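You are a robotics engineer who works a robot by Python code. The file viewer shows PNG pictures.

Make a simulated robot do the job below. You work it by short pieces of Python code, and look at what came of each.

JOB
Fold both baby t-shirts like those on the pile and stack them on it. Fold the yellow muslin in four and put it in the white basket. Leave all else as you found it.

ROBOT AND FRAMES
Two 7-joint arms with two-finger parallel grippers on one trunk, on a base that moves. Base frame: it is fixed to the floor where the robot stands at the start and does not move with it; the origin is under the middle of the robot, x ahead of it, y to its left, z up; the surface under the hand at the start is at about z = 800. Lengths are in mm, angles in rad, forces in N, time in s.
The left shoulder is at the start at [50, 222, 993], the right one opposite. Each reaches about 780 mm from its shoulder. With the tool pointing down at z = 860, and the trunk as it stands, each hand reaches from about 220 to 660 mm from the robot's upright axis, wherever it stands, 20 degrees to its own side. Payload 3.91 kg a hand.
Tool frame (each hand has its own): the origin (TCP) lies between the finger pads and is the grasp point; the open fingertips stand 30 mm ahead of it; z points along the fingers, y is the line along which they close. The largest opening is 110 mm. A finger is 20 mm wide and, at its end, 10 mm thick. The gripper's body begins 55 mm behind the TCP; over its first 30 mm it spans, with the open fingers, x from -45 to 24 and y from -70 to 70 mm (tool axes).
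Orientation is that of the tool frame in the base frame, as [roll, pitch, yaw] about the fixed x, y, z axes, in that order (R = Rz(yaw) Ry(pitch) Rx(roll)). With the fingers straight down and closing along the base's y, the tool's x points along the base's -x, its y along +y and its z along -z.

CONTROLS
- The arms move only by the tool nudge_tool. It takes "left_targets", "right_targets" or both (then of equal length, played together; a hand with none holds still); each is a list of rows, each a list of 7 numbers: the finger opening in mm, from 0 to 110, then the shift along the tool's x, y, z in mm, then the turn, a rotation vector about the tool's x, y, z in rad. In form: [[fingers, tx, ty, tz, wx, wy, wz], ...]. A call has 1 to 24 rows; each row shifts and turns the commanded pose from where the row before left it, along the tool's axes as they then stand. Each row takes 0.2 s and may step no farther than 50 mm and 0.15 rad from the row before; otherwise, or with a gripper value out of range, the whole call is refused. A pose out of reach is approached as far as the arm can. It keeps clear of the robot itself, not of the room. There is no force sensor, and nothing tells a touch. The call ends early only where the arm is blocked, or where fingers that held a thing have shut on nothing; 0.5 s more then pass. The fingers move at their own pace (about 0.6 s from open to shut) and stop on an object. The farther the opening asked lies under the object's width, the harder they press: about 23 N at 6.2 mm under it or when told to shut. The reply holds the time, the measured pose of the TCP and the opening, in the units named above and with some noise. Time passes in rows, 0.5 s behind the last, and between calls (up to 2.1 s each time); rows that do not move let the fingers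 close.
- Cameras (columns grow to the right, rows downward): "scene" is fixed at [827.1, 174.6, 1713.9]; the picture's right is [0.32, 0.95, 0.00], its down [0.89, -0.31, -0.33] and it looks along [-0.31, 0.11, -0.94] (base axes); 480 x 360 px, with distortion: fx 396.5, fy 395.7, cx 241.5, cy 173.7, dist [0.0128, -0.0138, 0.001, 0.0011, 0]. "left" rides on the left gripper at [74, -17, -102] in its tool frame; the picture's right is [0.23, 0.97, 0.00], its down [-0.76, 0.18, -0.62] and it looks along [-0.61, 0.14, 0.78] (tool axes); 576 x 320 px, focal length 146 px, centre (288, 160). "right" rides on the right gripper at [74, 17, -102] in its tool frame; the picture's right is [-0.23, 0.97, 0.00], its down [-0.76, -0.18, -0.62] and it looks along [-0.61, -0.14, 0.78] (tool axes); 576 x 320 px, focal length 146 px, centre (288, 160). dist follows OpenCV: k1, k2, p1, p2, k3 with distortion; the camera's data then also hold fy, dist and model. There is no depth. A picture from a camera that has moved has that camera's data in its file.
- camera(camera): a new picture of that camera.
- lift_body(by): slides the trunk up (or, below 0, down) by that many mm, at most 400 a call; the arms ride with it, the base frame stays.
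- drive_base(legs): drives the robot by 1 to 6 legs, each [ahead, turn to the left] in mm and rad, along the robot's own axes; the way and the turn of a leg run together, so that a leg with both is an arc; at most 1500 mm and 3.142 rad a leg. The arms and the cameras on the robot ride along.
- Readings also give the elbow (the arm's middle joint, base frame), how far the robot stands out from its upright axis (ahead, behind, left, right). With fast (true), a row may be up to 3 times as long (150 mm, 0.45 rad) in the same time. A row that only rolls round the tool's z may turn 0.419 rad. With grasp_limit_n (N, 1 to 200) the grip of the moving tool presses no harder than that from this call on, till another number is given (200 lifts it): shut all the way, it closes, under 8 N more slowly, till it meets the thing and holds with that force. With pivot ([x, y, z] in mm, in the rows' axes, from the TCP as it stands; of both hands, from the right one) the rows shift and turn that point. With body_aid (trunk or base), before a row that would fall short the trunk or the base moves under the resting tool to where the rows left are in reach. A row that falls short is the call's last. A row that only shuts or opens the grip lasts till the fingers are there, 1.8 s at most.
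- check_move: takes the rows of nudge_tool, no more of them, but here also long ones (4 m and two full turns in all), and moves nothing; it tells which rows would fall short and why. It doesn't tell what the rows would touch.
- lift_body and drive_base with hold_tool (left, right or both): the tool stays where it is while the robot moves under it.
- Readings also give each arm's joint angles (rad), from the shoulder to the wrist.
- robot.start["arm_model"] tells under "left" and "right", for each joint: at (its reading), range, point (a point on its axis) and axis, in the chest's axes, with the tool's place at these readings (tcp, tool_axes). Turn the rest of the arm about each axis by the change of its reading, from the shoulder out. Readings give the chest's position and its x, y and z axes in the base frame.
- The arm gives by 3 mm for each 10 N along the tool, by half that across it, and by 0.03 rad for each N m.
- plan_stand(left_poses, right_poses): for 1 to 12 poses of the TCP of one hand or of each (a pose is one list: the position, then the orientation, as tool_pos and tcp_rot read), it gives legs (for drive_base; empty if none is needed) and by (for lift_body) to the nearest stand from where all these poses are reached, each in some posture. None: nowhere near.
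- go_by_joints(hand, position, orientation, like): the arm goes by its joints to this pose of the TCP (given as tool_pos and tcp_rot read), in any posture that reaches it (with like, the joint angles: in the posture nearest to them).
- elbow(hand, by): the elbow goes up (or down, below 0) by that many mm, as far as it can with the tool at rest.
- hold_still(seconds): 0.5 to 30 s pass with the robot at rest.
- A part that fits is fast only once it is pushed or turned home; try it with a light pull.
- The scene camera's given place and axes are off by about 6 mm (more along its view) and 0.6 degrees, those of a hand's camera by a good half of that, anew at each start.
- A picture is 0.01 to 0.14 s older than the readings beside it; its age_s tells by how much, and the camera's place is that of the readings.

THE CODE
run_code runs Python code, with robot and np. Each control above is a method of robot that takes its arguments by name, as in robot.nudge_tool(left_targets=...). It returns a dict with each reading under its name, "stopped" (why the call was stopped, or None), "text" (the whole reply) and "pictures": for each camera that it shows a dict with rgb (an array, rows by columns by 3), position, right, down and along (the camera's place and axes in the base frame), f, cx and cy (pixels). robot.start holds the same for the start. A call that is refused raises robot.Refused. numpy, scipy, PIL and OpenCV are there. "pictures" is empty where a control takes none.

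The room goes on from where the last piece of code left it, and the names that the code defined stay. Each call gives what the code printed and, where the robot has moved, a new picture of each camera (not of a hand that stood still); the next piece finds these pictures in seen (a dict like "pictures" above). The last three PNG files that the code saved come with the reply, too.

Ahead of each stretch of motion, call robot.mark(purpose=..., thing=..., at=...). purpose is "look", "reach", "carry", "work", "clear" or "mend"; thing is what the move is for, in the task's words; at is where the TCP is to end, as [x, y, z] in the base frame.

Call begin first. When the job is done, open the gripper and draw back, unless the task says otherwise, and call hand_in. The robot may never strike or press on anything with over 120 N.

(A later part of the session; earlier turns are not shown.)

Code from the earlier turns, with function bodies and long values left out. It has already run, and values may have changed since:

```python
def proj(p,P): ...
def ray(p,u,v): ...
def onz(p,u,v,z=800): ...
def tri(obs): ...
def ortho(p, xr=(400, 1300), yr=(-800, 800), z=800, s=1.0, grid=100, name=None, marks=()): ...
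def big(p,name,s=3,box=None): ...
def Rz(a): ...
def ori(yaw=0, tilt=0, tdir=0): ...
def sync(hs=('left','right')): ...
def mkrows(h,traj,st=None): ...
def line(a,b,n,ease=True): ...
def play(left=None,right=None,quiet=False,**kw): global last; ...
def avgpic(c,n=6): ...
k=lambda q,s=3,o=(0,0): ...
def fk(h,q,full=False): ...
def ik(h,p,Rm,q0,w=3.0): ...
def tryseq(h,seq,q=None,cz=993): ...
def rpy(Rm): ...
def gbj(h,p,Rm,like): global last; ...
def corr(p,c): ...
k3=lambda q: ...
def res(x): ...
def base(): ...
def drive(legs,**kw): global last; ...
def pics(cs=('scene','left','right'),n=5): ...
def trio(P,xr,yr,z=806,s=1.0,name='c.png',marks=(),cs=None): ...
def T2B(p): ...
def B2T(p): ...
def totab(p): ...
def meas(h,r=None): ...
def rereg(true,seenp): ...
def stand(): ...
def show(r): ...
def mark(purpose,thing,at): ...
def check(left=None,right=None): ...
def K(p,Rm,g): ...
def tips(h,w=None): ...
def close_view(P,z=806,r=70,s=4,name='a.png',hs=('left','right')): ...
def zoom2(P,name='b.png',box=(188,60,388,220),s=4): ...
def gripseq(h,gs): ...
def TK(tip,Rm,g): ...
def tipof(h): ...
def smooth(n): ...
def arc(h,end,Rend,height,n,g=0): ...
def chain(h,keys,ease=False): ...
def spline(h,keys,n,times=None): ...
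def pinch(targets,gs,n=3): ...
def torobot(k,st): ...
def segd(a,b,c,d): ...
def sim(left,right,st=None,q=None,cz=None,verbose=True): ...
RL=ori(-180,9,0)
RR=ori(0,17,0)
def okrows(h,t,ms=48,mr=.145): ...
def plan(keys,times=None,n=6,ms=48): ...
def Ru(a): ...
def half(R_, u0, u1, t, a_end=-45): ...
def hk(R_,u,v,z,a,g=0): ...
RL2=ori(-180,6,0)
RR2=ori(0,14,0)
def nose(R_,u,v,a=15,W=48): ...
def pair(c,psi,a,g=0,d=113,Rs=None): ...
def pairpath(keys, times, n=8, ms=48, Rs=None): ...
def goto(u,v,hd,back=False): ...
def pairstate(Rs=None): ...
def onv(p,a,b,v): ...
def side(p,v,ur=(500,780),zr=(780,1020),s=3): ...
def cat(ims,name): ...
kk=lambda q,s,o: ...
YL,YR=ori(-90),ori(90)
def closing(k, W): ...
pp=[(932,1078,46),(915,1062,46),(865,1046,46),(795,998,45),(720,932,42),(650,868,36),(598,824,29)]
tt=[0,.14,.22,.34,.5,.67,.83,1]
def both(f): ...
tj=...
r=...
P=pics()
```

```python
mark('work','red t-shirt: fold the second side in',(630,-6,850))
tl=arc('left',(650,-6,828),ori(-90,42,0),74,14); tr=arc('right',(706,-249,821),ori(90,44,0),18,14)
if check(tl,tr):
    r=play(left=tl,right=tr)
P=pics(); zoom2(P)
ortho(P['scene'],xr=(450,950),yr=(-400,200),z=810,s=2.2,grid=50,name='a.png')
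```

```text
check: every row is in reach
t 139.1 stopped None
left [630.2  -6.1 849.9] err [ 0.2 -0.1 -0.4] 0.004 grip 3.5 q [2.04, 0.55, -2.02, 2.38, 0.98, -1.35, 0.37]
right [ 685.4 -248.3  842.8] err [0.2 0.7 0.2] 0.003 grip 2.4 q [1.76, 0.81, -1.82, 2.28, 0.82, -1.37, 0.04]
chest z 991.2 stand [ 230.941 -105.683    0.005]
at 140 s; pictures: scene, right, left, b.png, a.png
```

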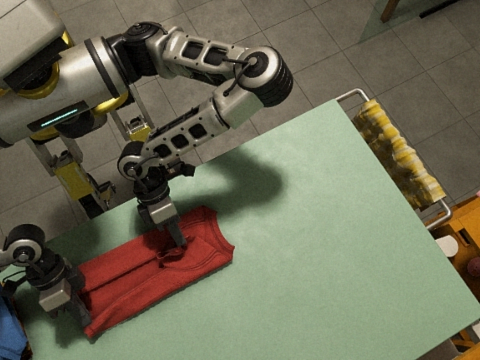

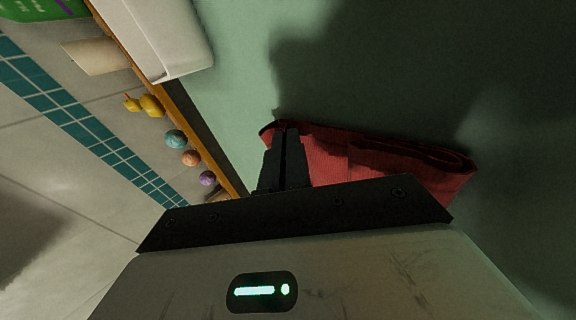

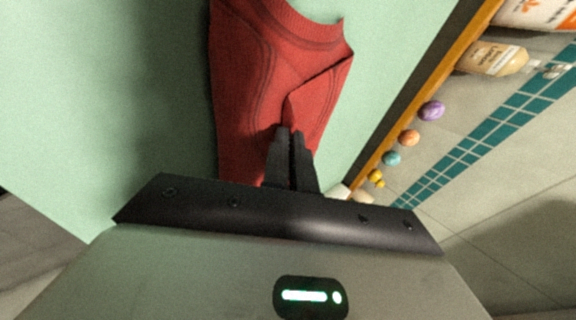

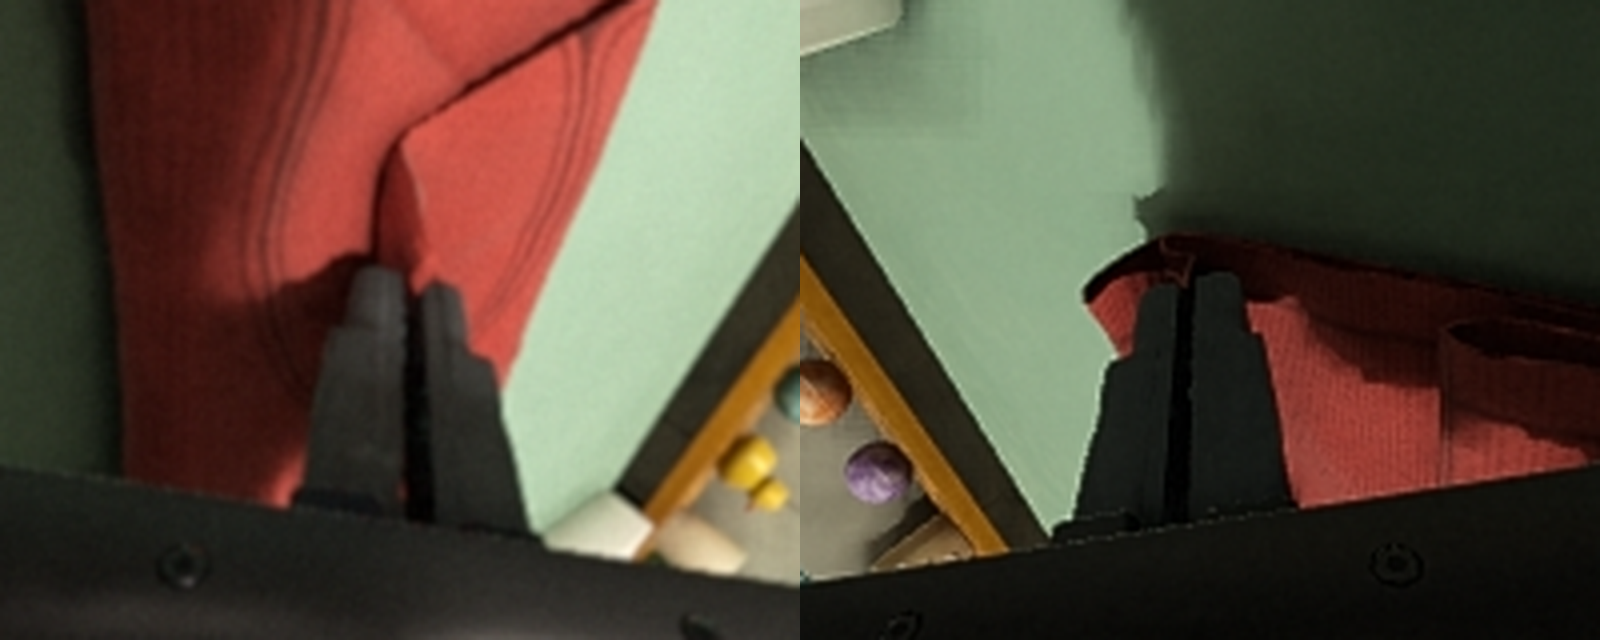

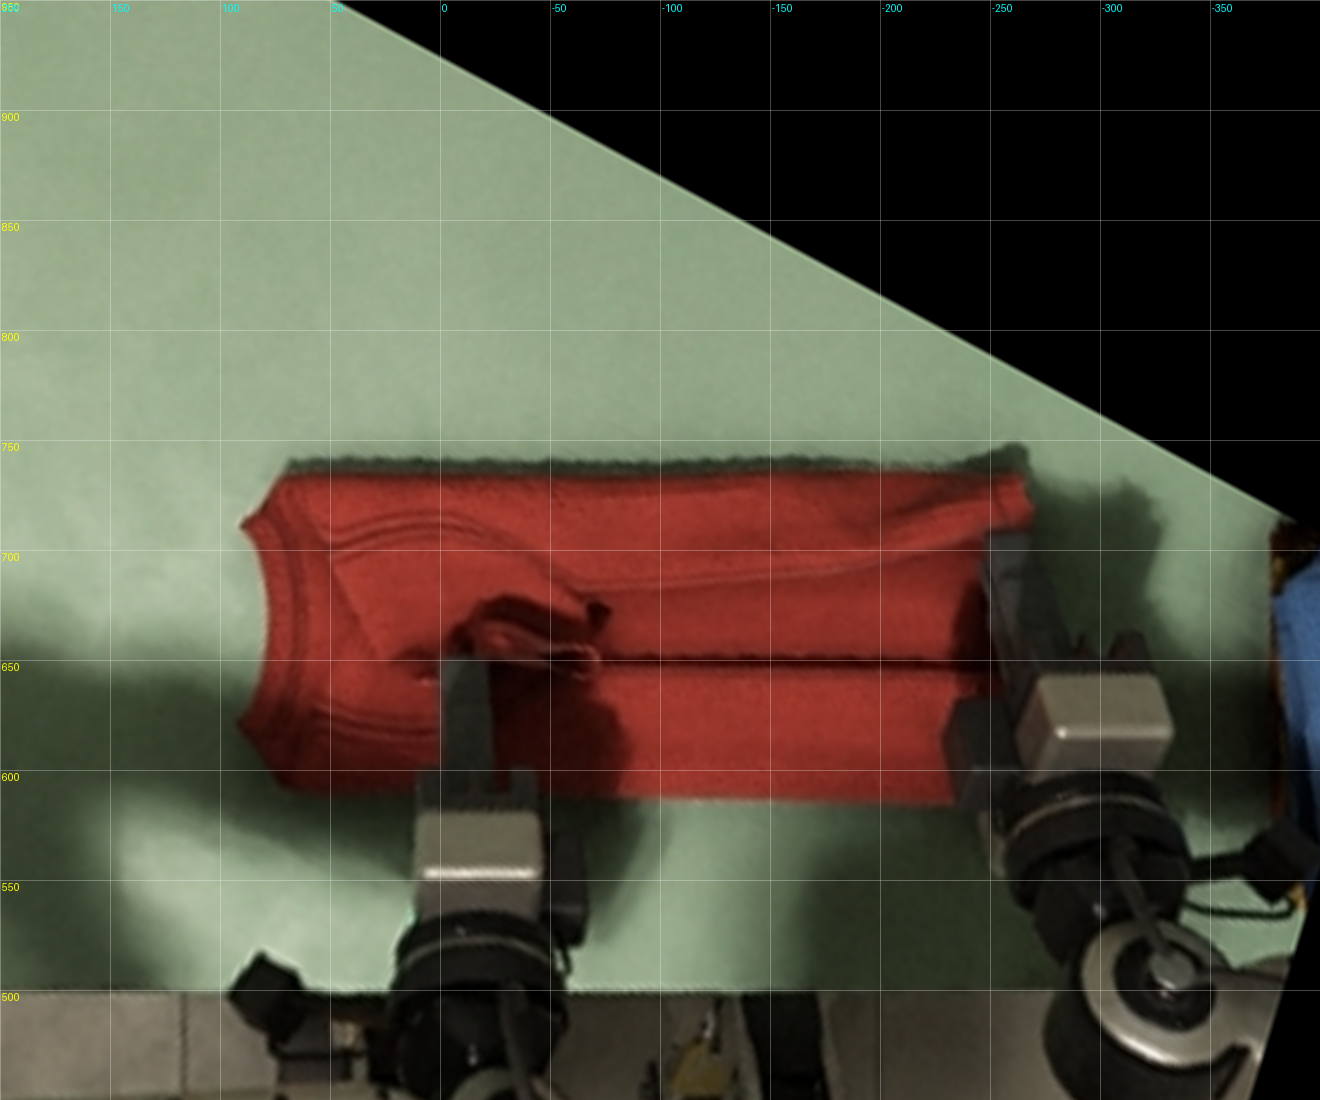

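```python
mark('clear','red t-shirt, second side',(600,-120,900))
tl=chain('left',[(TK((651,-6,826),ori(-90,42,0),0),1),(TK((651,-6,830),ori(-90,42,0),20),1),(TK((650,-6,831),ori(-90,41,0),24),2),(TK((600,-6,829),ori(-90,29,0),24),5),(TK((594,-22,873),ori(-100,15,0),32),4)])
tr=chain('right',[(TK((703,-249,820),ori(90,44,0),0),1),(TK((702,-249,822),ori(90,44,0),20),1),(TK((701,-249,822),ori(90,44,0),24),2),(TK((655,-249,822),ori(90,36,0),24),5),(TK((618,-245,865),ori(70,22,0),32),4)])
if check(tl,tr):
    r=play(left=tl,right=tr)
    P=pics(); big(P['right'],'b.png',8,(220,60,360,180))
    ortho(P['scene'],xr=(500,800),yr=(-400,150),z=812,s=2.5,grid=50,name='a.png')
```

```text
check: every row is in reach
t 143.7 stopped None
left [586.2 -21.4 901.6] err [ 0.   0.6 -0.4] 0.004 grip 30.4 q [2.15, 0.57, -1.8, 2.18, 1.75, -1.37, -0.18]
right [ 607.3 -244.5  892.2] err [ 0.5  0.5 -0.6] 0.002 grip 32.2 q [1.9, 0.82, -1.61, 2.3, 1.49, -1.54, 0.26]
chest z 992.5 stand [ 230.941 -105.683    0.005]
at 144 s; pictures: scene, right, left, b.png, a.png
```

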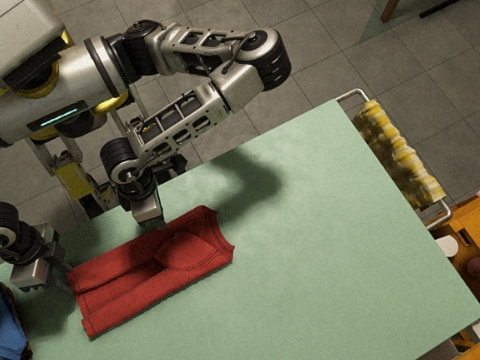

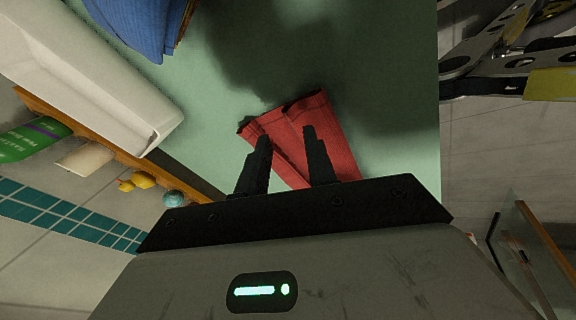

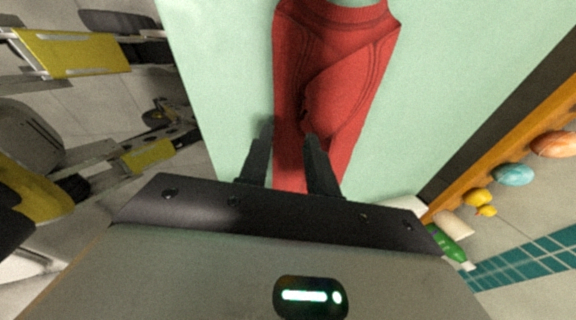

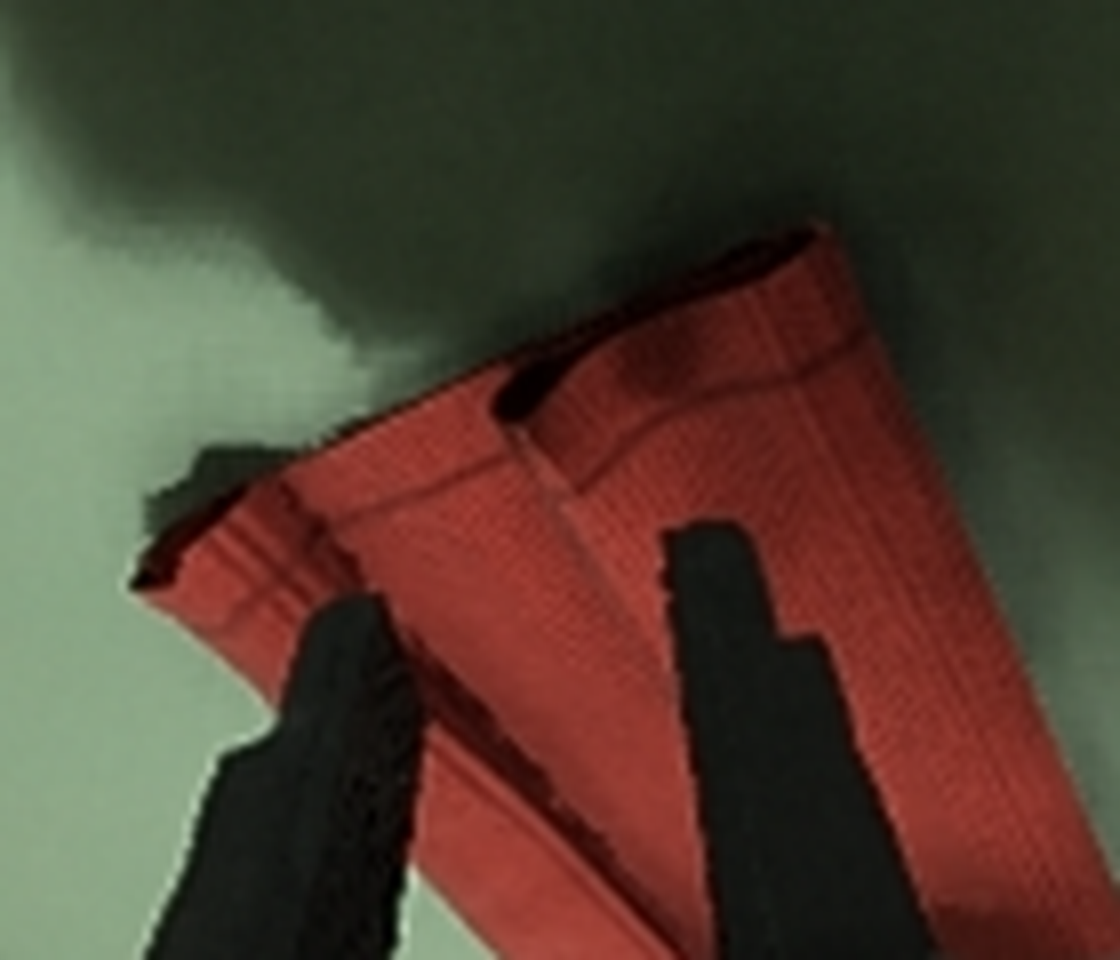

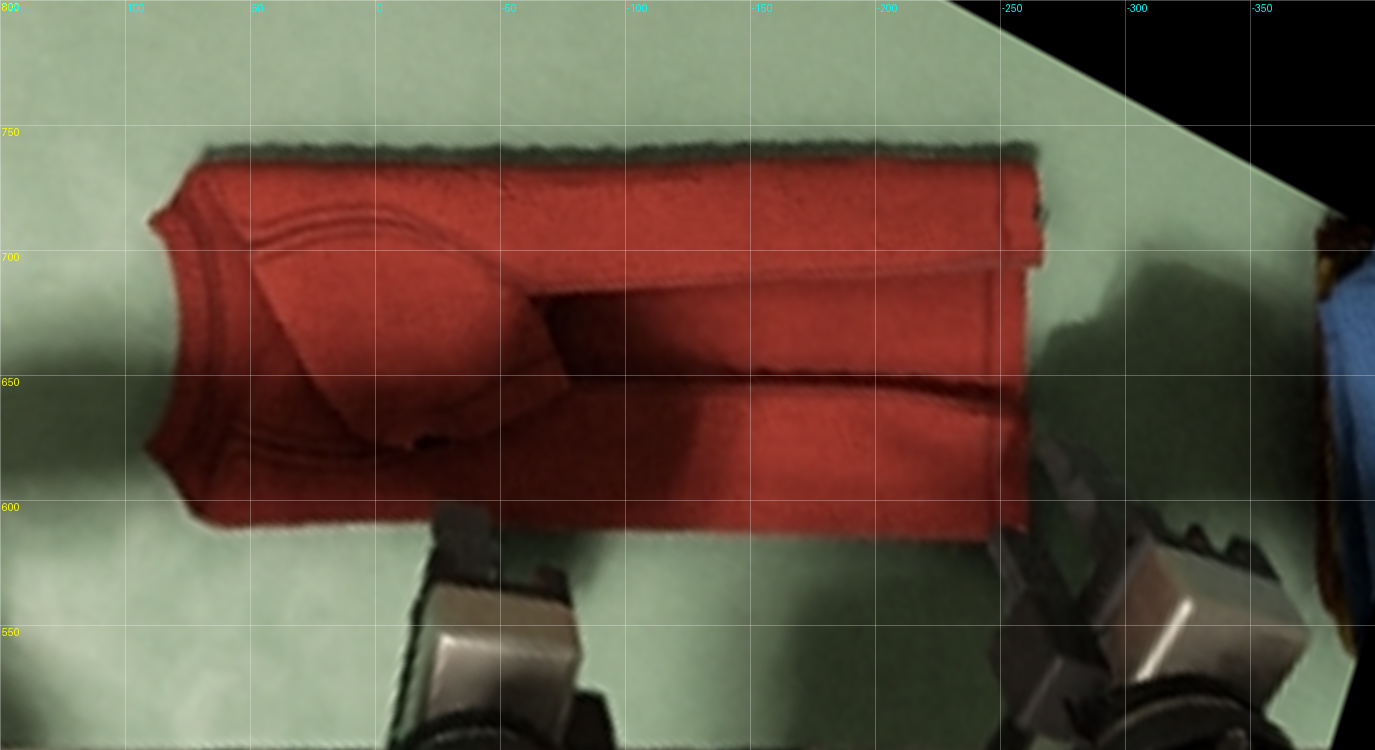

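```python
mark('reach','red t-shirt, hem corners',(660,-234,835))
tj=plan({'left':[TK((698,-160,872),ori(-148,10,0),38),TK((722,-232,845),RL,38),TK((722,-235,824),RL,38)],'right':[TK((604,-238,858),ori(25,19,0),38),TK((600,-233,842),RR,38),TK((600,-233,824),RR,38)]},[0,.55,.87,1],14)
if check(**tj):
    r=play(**tj)
    P=pics(('left','right')); close_view(P,z=812); zoom2(P)
```

```text
check: every row is in reach
t 147.3 stopped None
left [ 717.4 -235.2  853.1] err [ 0.1 -0.2 -0.5] 0.004 grip 36.4 q [1.8, -0.26, -1.75, 0.94, 1.75, -1.45, -1.96]
right [ 591.6 -232.5  851.9] err [ 0.4  0.5 -0.8] 0.005 grip 38.1 q [1.81, 0.78, -1.65, 2.32, 1.46, -1.51, 1.55]
chest z 991.6 stand [ 230.941 -105.683    0.005]
at 147 s; pictures: scene, right, left, a.png, b.png
```

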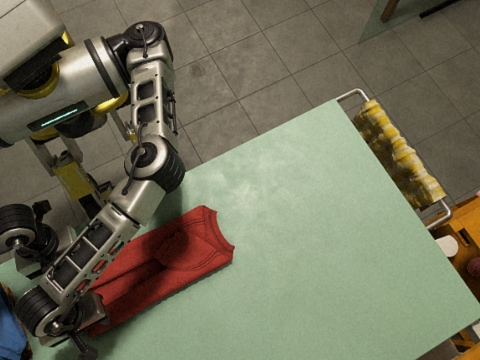

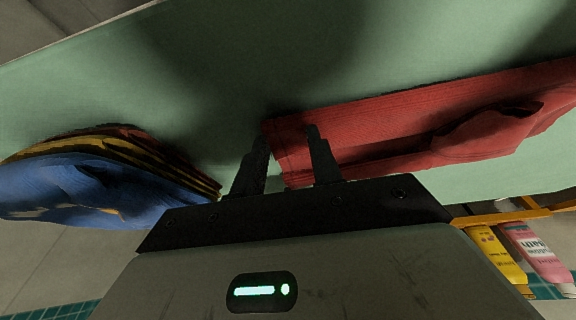

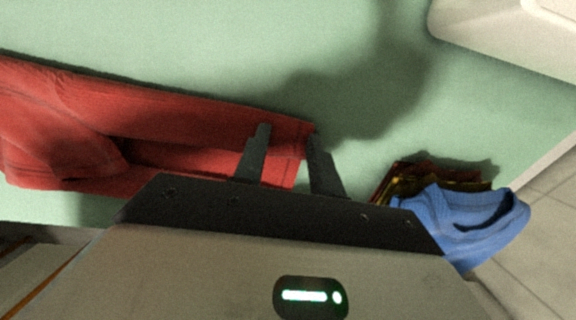

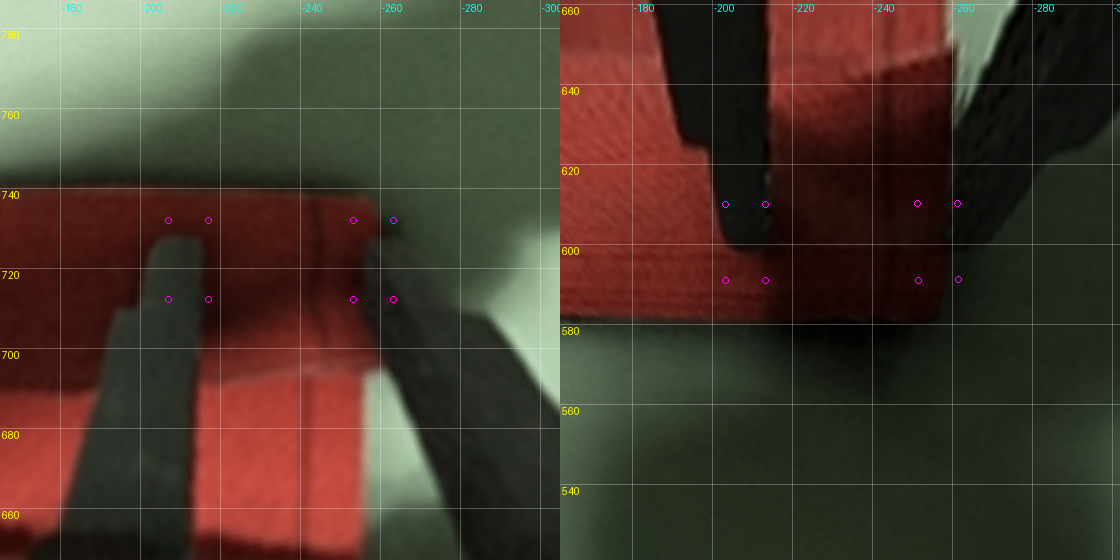

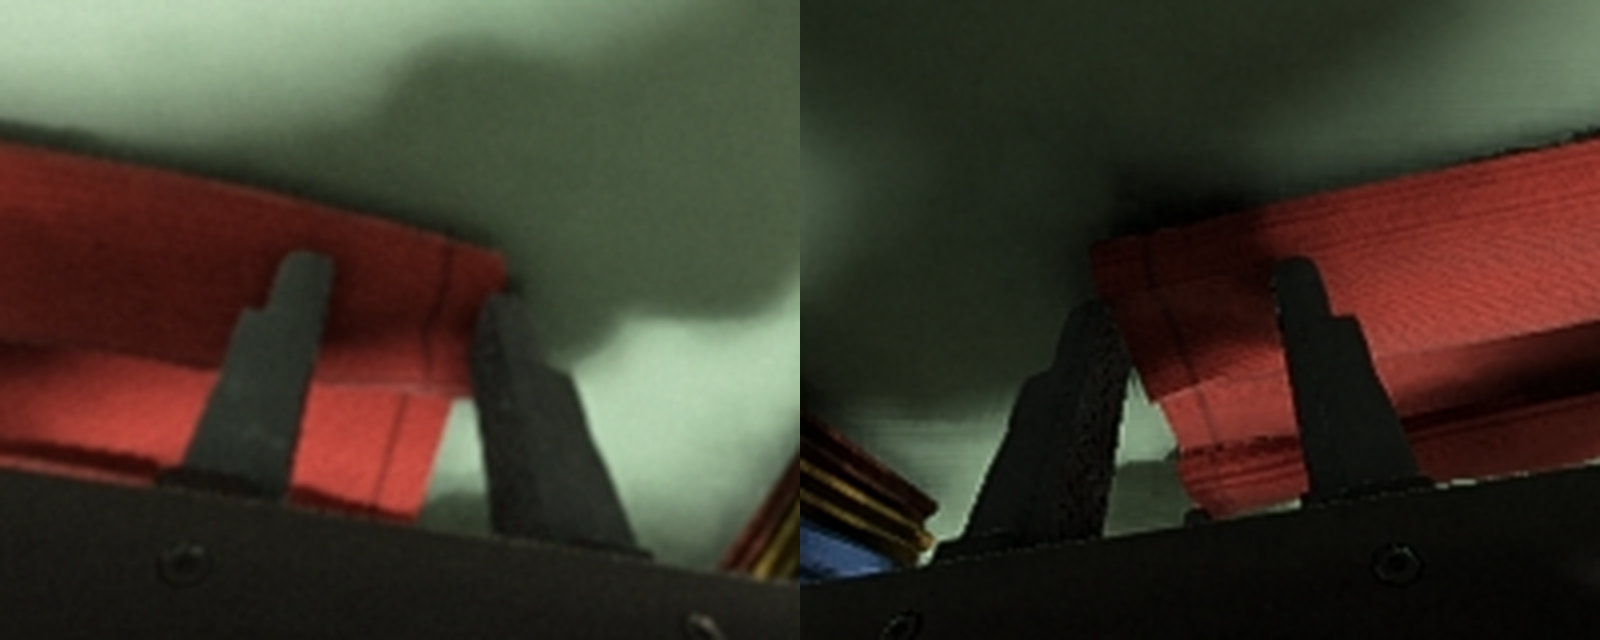

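```python
r=pinch({'left':TK((723,-233,802.5),RL,36),'right':TK((598,-232,803),RR,38)},[36,29,22,15,8,0],4)
if min(r['left_grip_width'],r['right_grip_width'])>5:
    mark('work','red t-shirt: fold it in half',(660,-45,857))
    kl=[hk(RL,723,-254,822,-6),hk(RL,723,-318,862,-26),hk(RL,723,-280,897,-30),hk(RL,723,-200,922,-34)]
    kr=[hk(RR,598,-253,822,-6),hk(RR,598,-317,862,-26),hk(RR,599,-279,897,-30),hk(RR,600,-199,922,-34)]
    tj=plan({'left':kl,'right':kr},[0,.17,.48,.73,1],16)
    if check(**tj): r=play(**tj)
P=pics(); zoom2(P,box=(88,0,488,240),s=2)
ortho(P['scene'],xr=(500,800),yr=(-400,150),z=806,s=2.5,grid=50,name='a.png')
trio(P,(520,800),(-260,60),z=806,s=2.5,name='c.png',cs=('left','right'))
```

```text
t 155.3 stopped None
left [ 718.  -232.3  834.7] err [-0.3  0.7  2.6] 0.007 grip 7.0 q [1.76, -0.25, -1.77, 0.97, 1.71, -1.42, -1.94]
right [ 589.9 -230.9  834.8] err [0.7 1.1 3.1] 0.006 grip 7.3 q [1.77, 0.77, -1.68, 2.33, 1.4, -1.5, 1.58]
chest z 991.6 stand [ 230.941 -105.683    0.005]
check: every row is in reach
t 159.0 stopped None
left [ 717.8 -183.2  946.4] err [-0.5  0.2 -0.2] 0.004 grip 3.5 q [1.78, 0.27, -1.49, 1.45, 1.81, -1.12, -1.9]
right [ 591.1 -182.1  945.1] err [-0.1  0.8 -0.7] 0.004 grip 6.3 q [2.35, 0.14, -1.93, 1.93, 1.93, -1.73, 1.45]
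chest z 992.1 stand [ 230.941 -105.683    0.005]
at 159 s; pictures: scene, right, left, b.png, a.png, c.png
```

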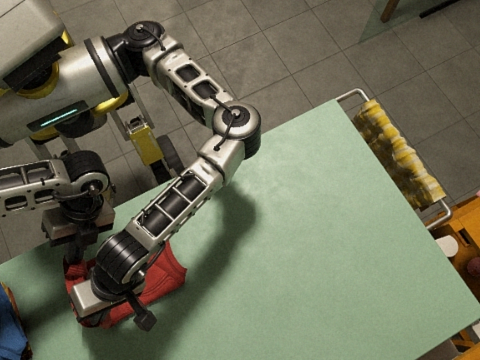

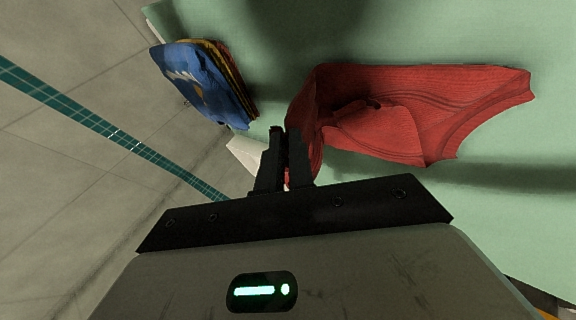

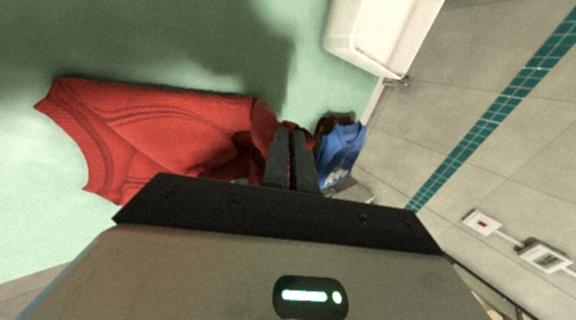

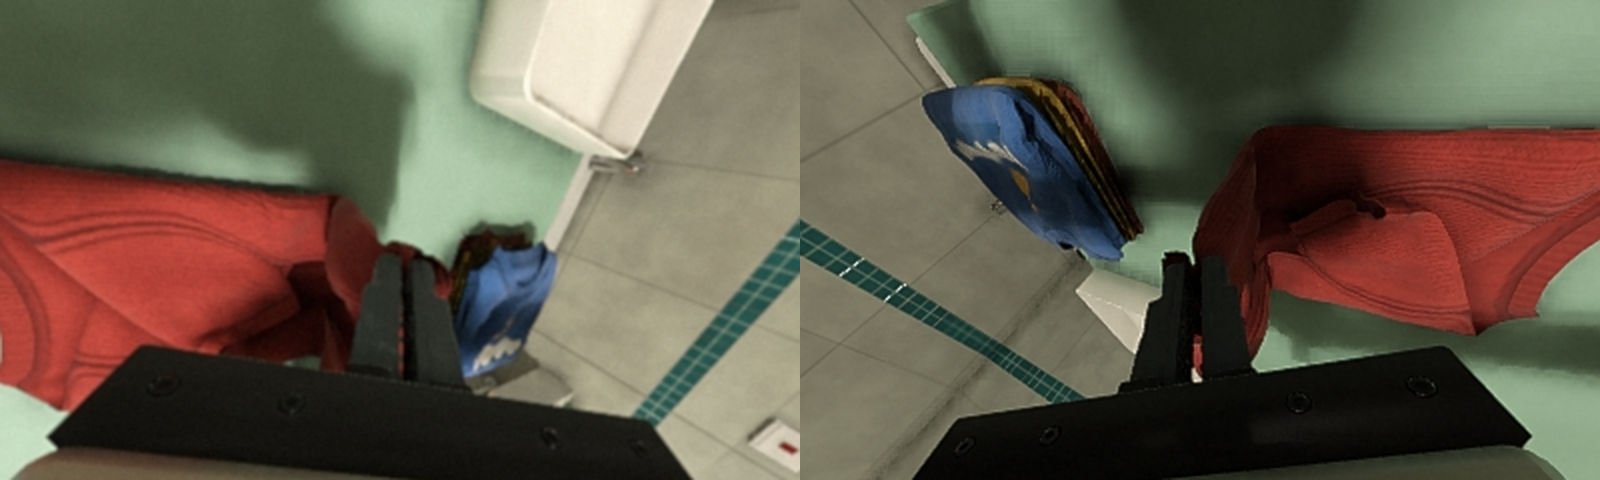

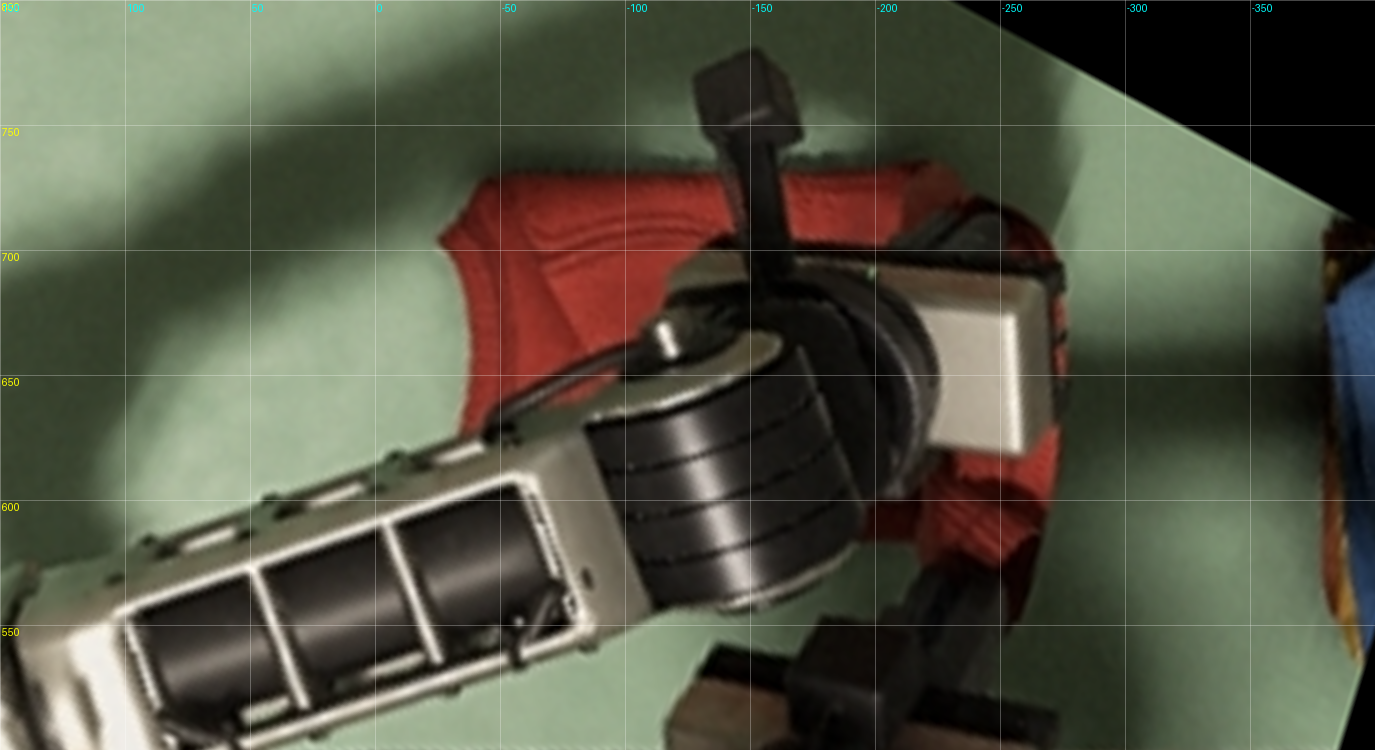

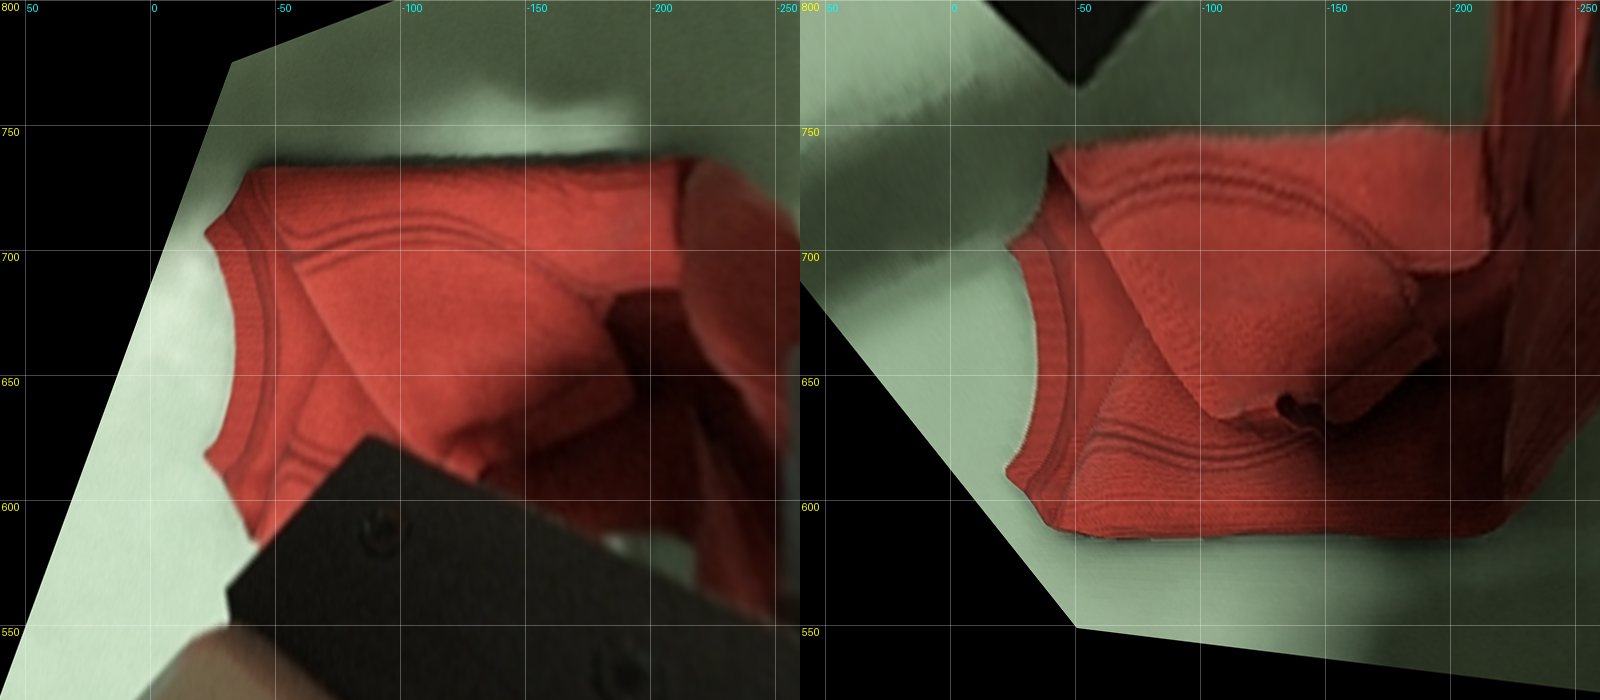

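```python
tj=plan({'left':[hk(RL,722,-106,892,-38),hk(RL,721,-63,836,-42)],'right':[hk(RR,599,-106,892,-37),hk(RR,598,-63,836,-37)]},[0,.55,1],9)
if check(**tj):
    r=play(**tj)
    P=pics(); zoom2(P)
    ortho(P['scene'],xr=(500,800),yr=(-350,100),z=818,s=3,grid=50,name='a.png')
```

```text
check: every row is in reach
t 161.3 stopped None
left [716.2 -43.1 857.7] err [-0.1  0.  -0.3] 0.003 grip 3.5 q [1.51, 0.76, -1.48, 1.74, 1.84, -0.94, -2.2]
right [589.9 -45.4 858.3] err [ 0.7  0.3 -0.6] 0.003 grip 6.3 q [2.11, -0.38, -1.98, 1.45, 1.91, -1.74, 1.52]
chest z 993.1 stand [ 230.941 -105.683    0.005]
at 162 s; pictures: scene, right, left, b.png, a.png
```

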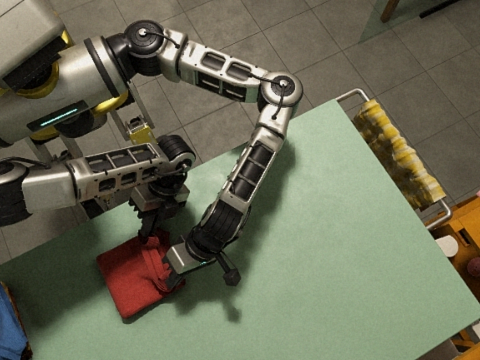

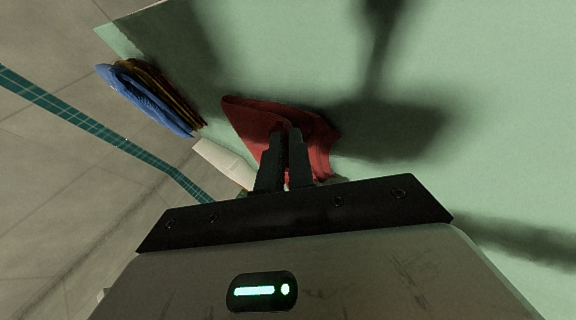

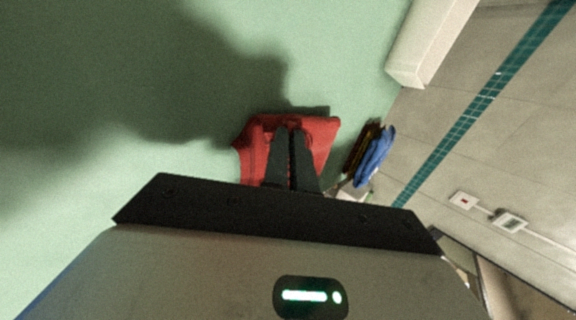

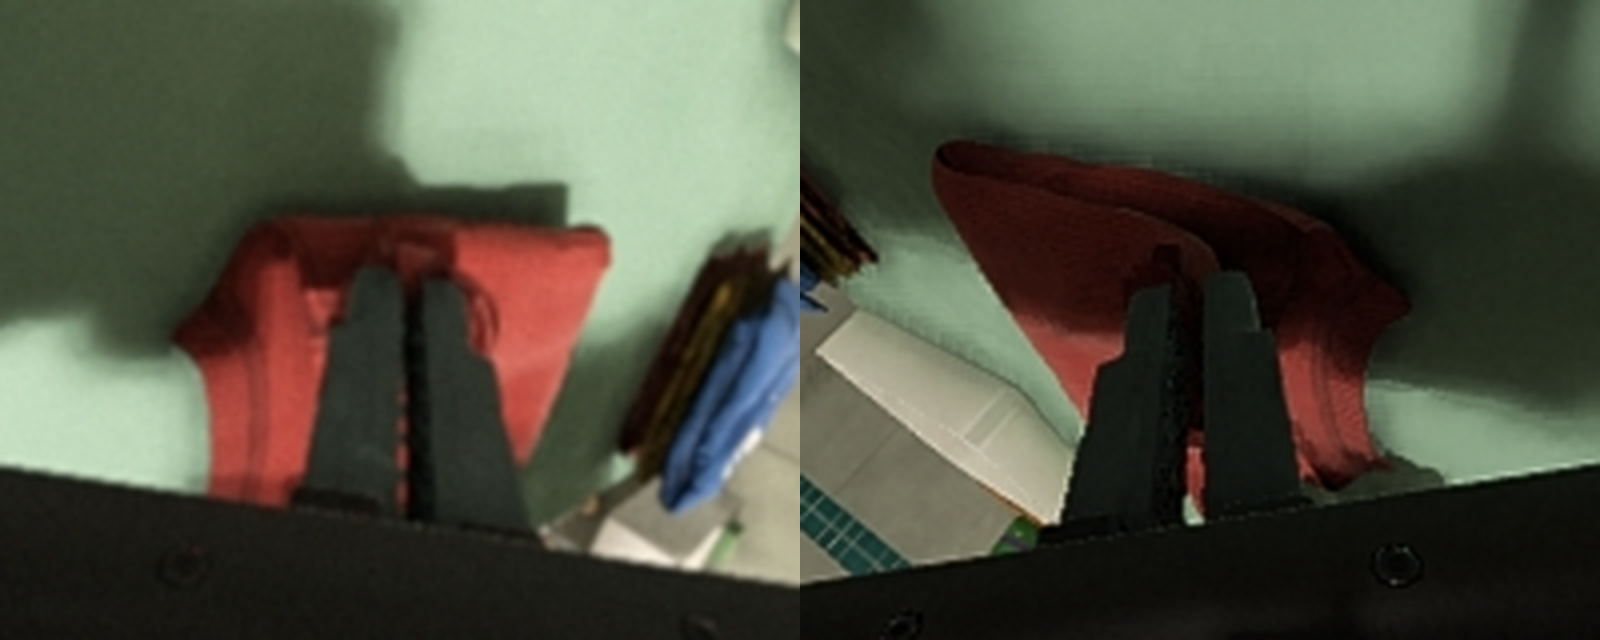

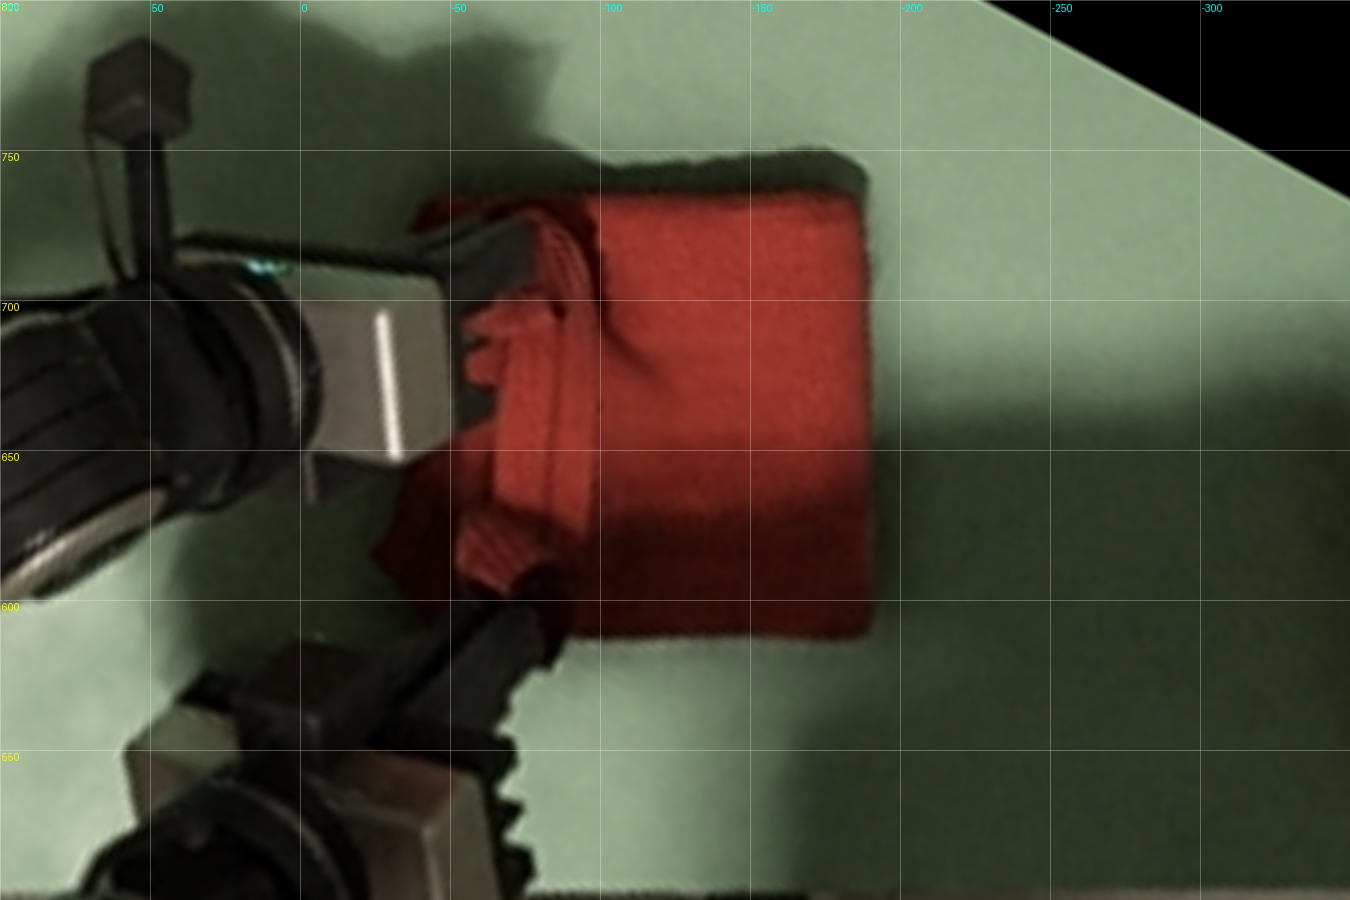

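```python
mark('clear','red t-shirt, hem',(660,-90,910))
tl=chain('left',[(hk(RL,721,-62,835,-42,22),1),(hk(RL,721,-61,836,-41,26),2),(hk(RL,721,-10,830,-24,26),6),(hk(RL,721,-10,862,-12,34),3),(hk(RL,721,-85,885,0,46),4)])
tr=chain('right',[(hk(RR,598,-62,835,-36,22),1),(hk(RR,598,-61,836,-35,26),2),(hk(RR,598,-10,830,-19,26),6),(hk(RR,598,-10,862,-10,34),3),(hk(RR,598,-85,885,0,46),4)])
if check(tl,tr):
    r=play(left=tl,right=tr)
    P=pics(); zoom2(P)
    ortho(P['scene'],xr=(500,800),yr=(-350,100),z=820,s=3,grid=50,name='a.png')
    trio(P,(520,800),(-250,50),z=820,s=2.5,name='c.png',cs=('left','right'))
```

```text
check: every row is in reach
t 166.0 stopped None
left [716.6 -84.5 914.3] err [ 0.3  0.5 -0.3] 0.003 grip 46.5 q [1.87, 0.25, -1.62, 1.44, 1.72, -1.57, -1.97]
right [589.4 -85.1 913.3] err [ 0.2 -0.1 -0.4] 0.005 grip 46.2 q [2.17, 0.21, -1.76, 1.95, 1.8, -1.35, 1.69]
chest z 991.5 stand [ 230.941 -105.683    0.005]
at 166 s; pictures: scene, right, left, b.png, a.png, c.png
```

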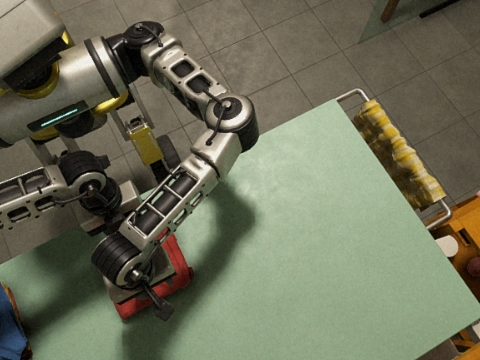

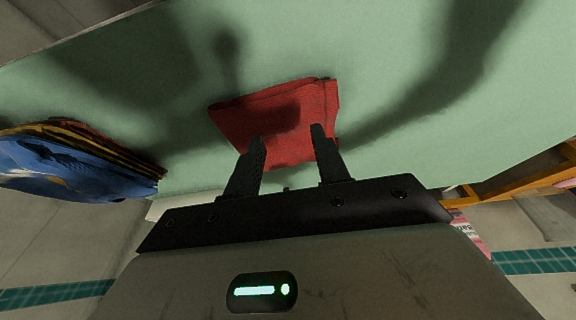

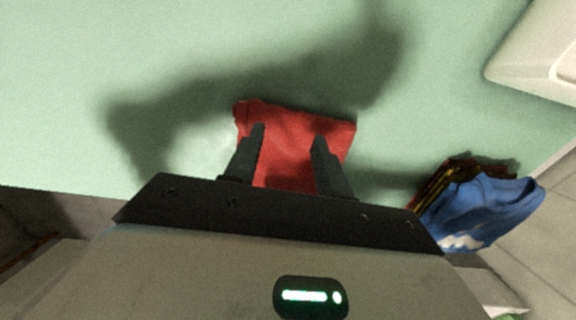

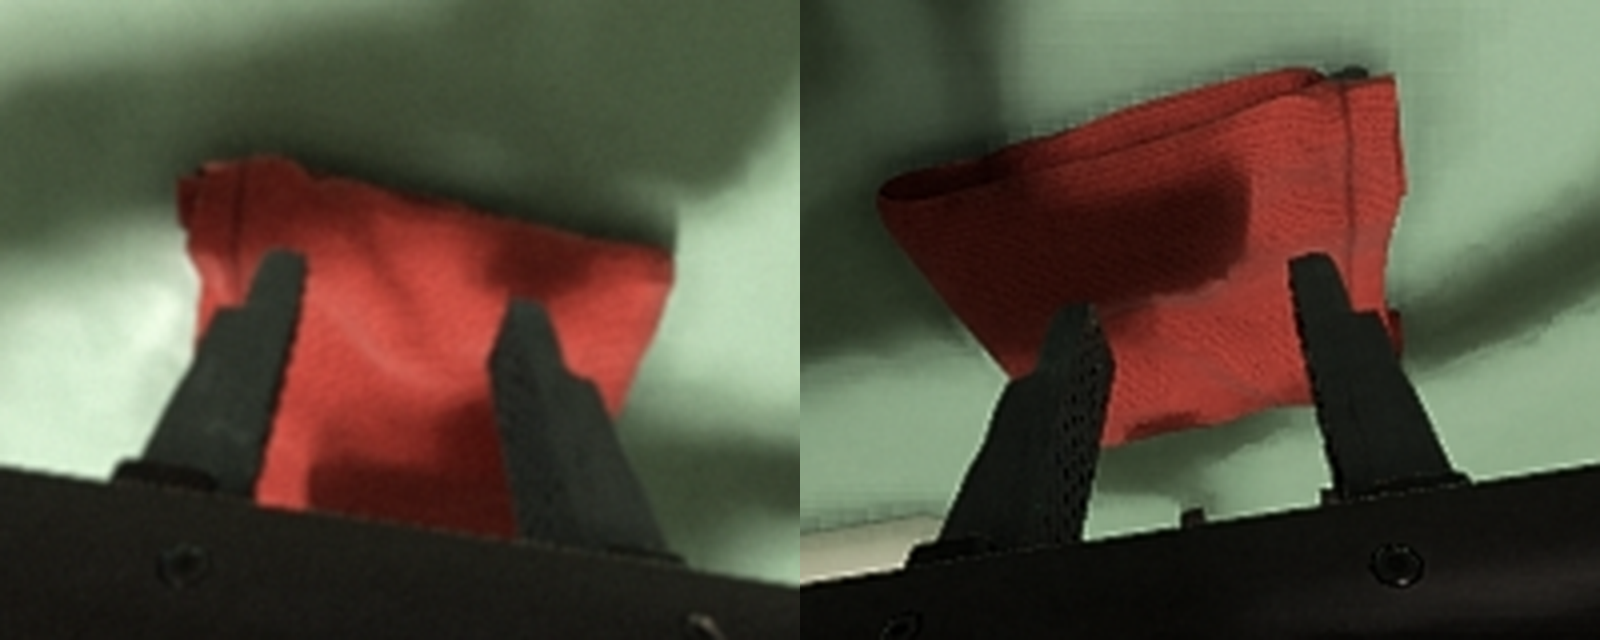

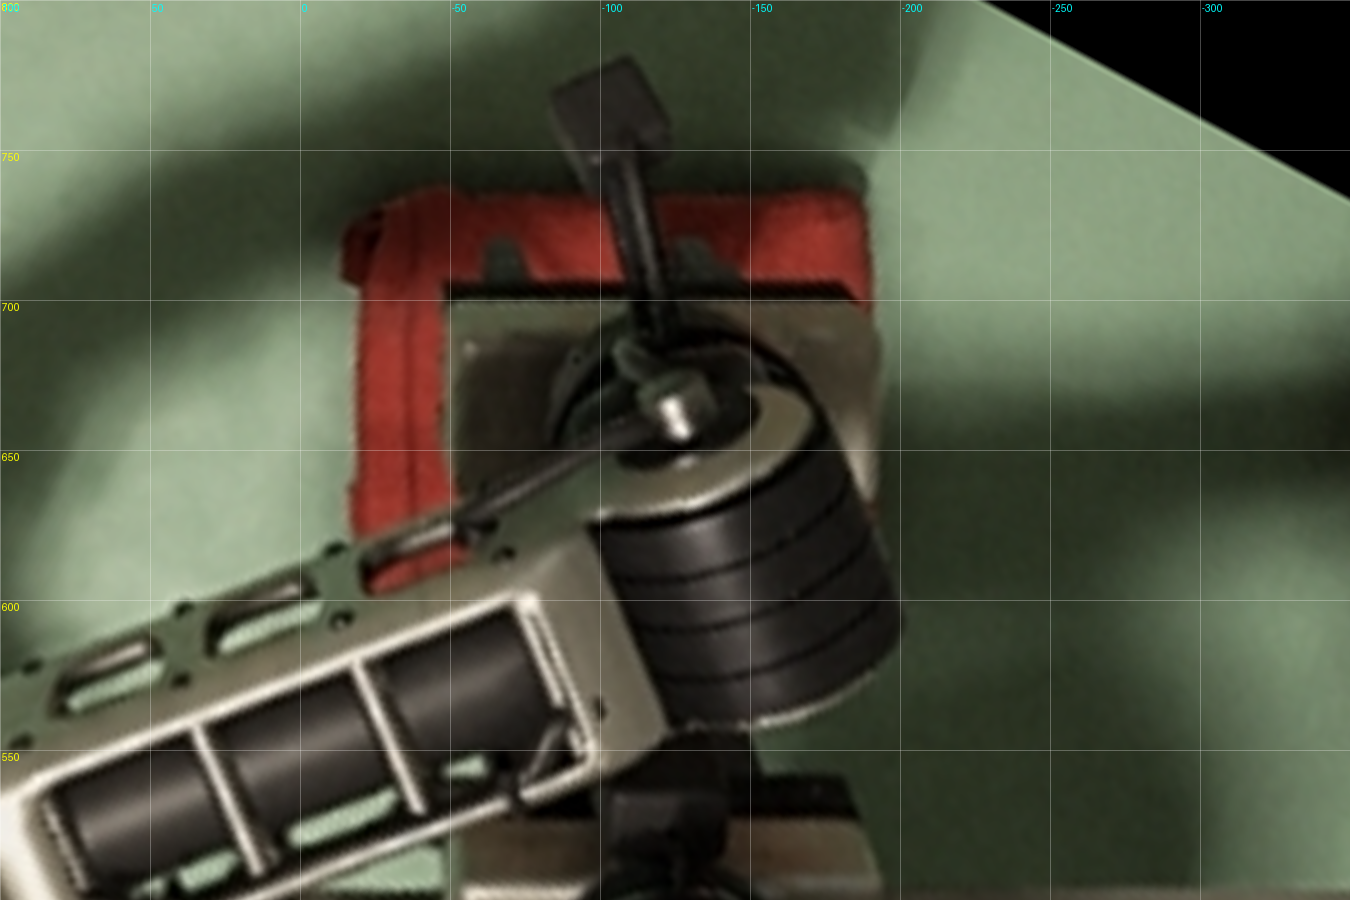

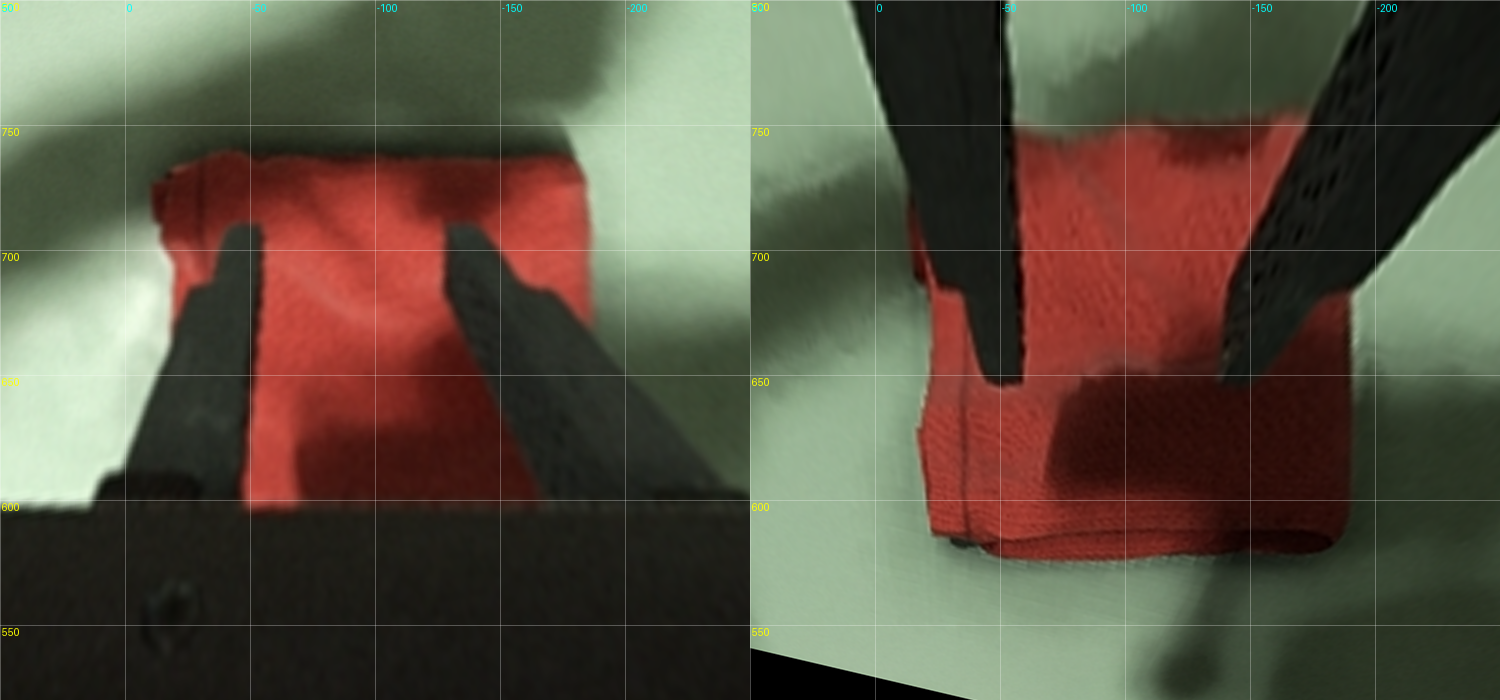

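```python
mark('reach','red t-shirt, folded end',(661,-175,837))
tj=plan({'left':[hk(RL2,718,-152,862,10,48),hk(RL2,718,-167,838,15,48)],'right':[hk(RR2,603,-153,862,10,48),hk(RR2,605,-169,838,15,48)]},[0,.65,1],7)
tl=tj['left']+line(tj['left'][-1],hk(RL2,718,-167,812.5,15,48),3)+nose(RL2,718,-167)
tr=tj['right']+line(tj['right'][-1],hk(RR2,605,-169,812.5,15,48),3)+nose(RR2,605,-169)
if check(tl,tr):
    r=play(left=tl,right=tr)
    P=pics(); zoom2(P)
```

```text
check: every row is in reach
t 171.5 stopped None
left [ 714.5 -174.4  838. ] err [-0.4  0.3  2.7] 0.008 grip 9.1 q [1.76, -0.23, -1.77, 0.96, 1.66, -1.68, -2.0]
right [ 598.1 -175.3  837. ] err [0.4 1.3 2.4] 0.012 grip 8.8 q [1.97, 0.7, -1.91, 2.26, 1.5, -1.05, 1.62]
chest z 992.0 stand [ 230.941 -105.683    0.005]
at 173 s; pictures: scene, right, left, b.png
```

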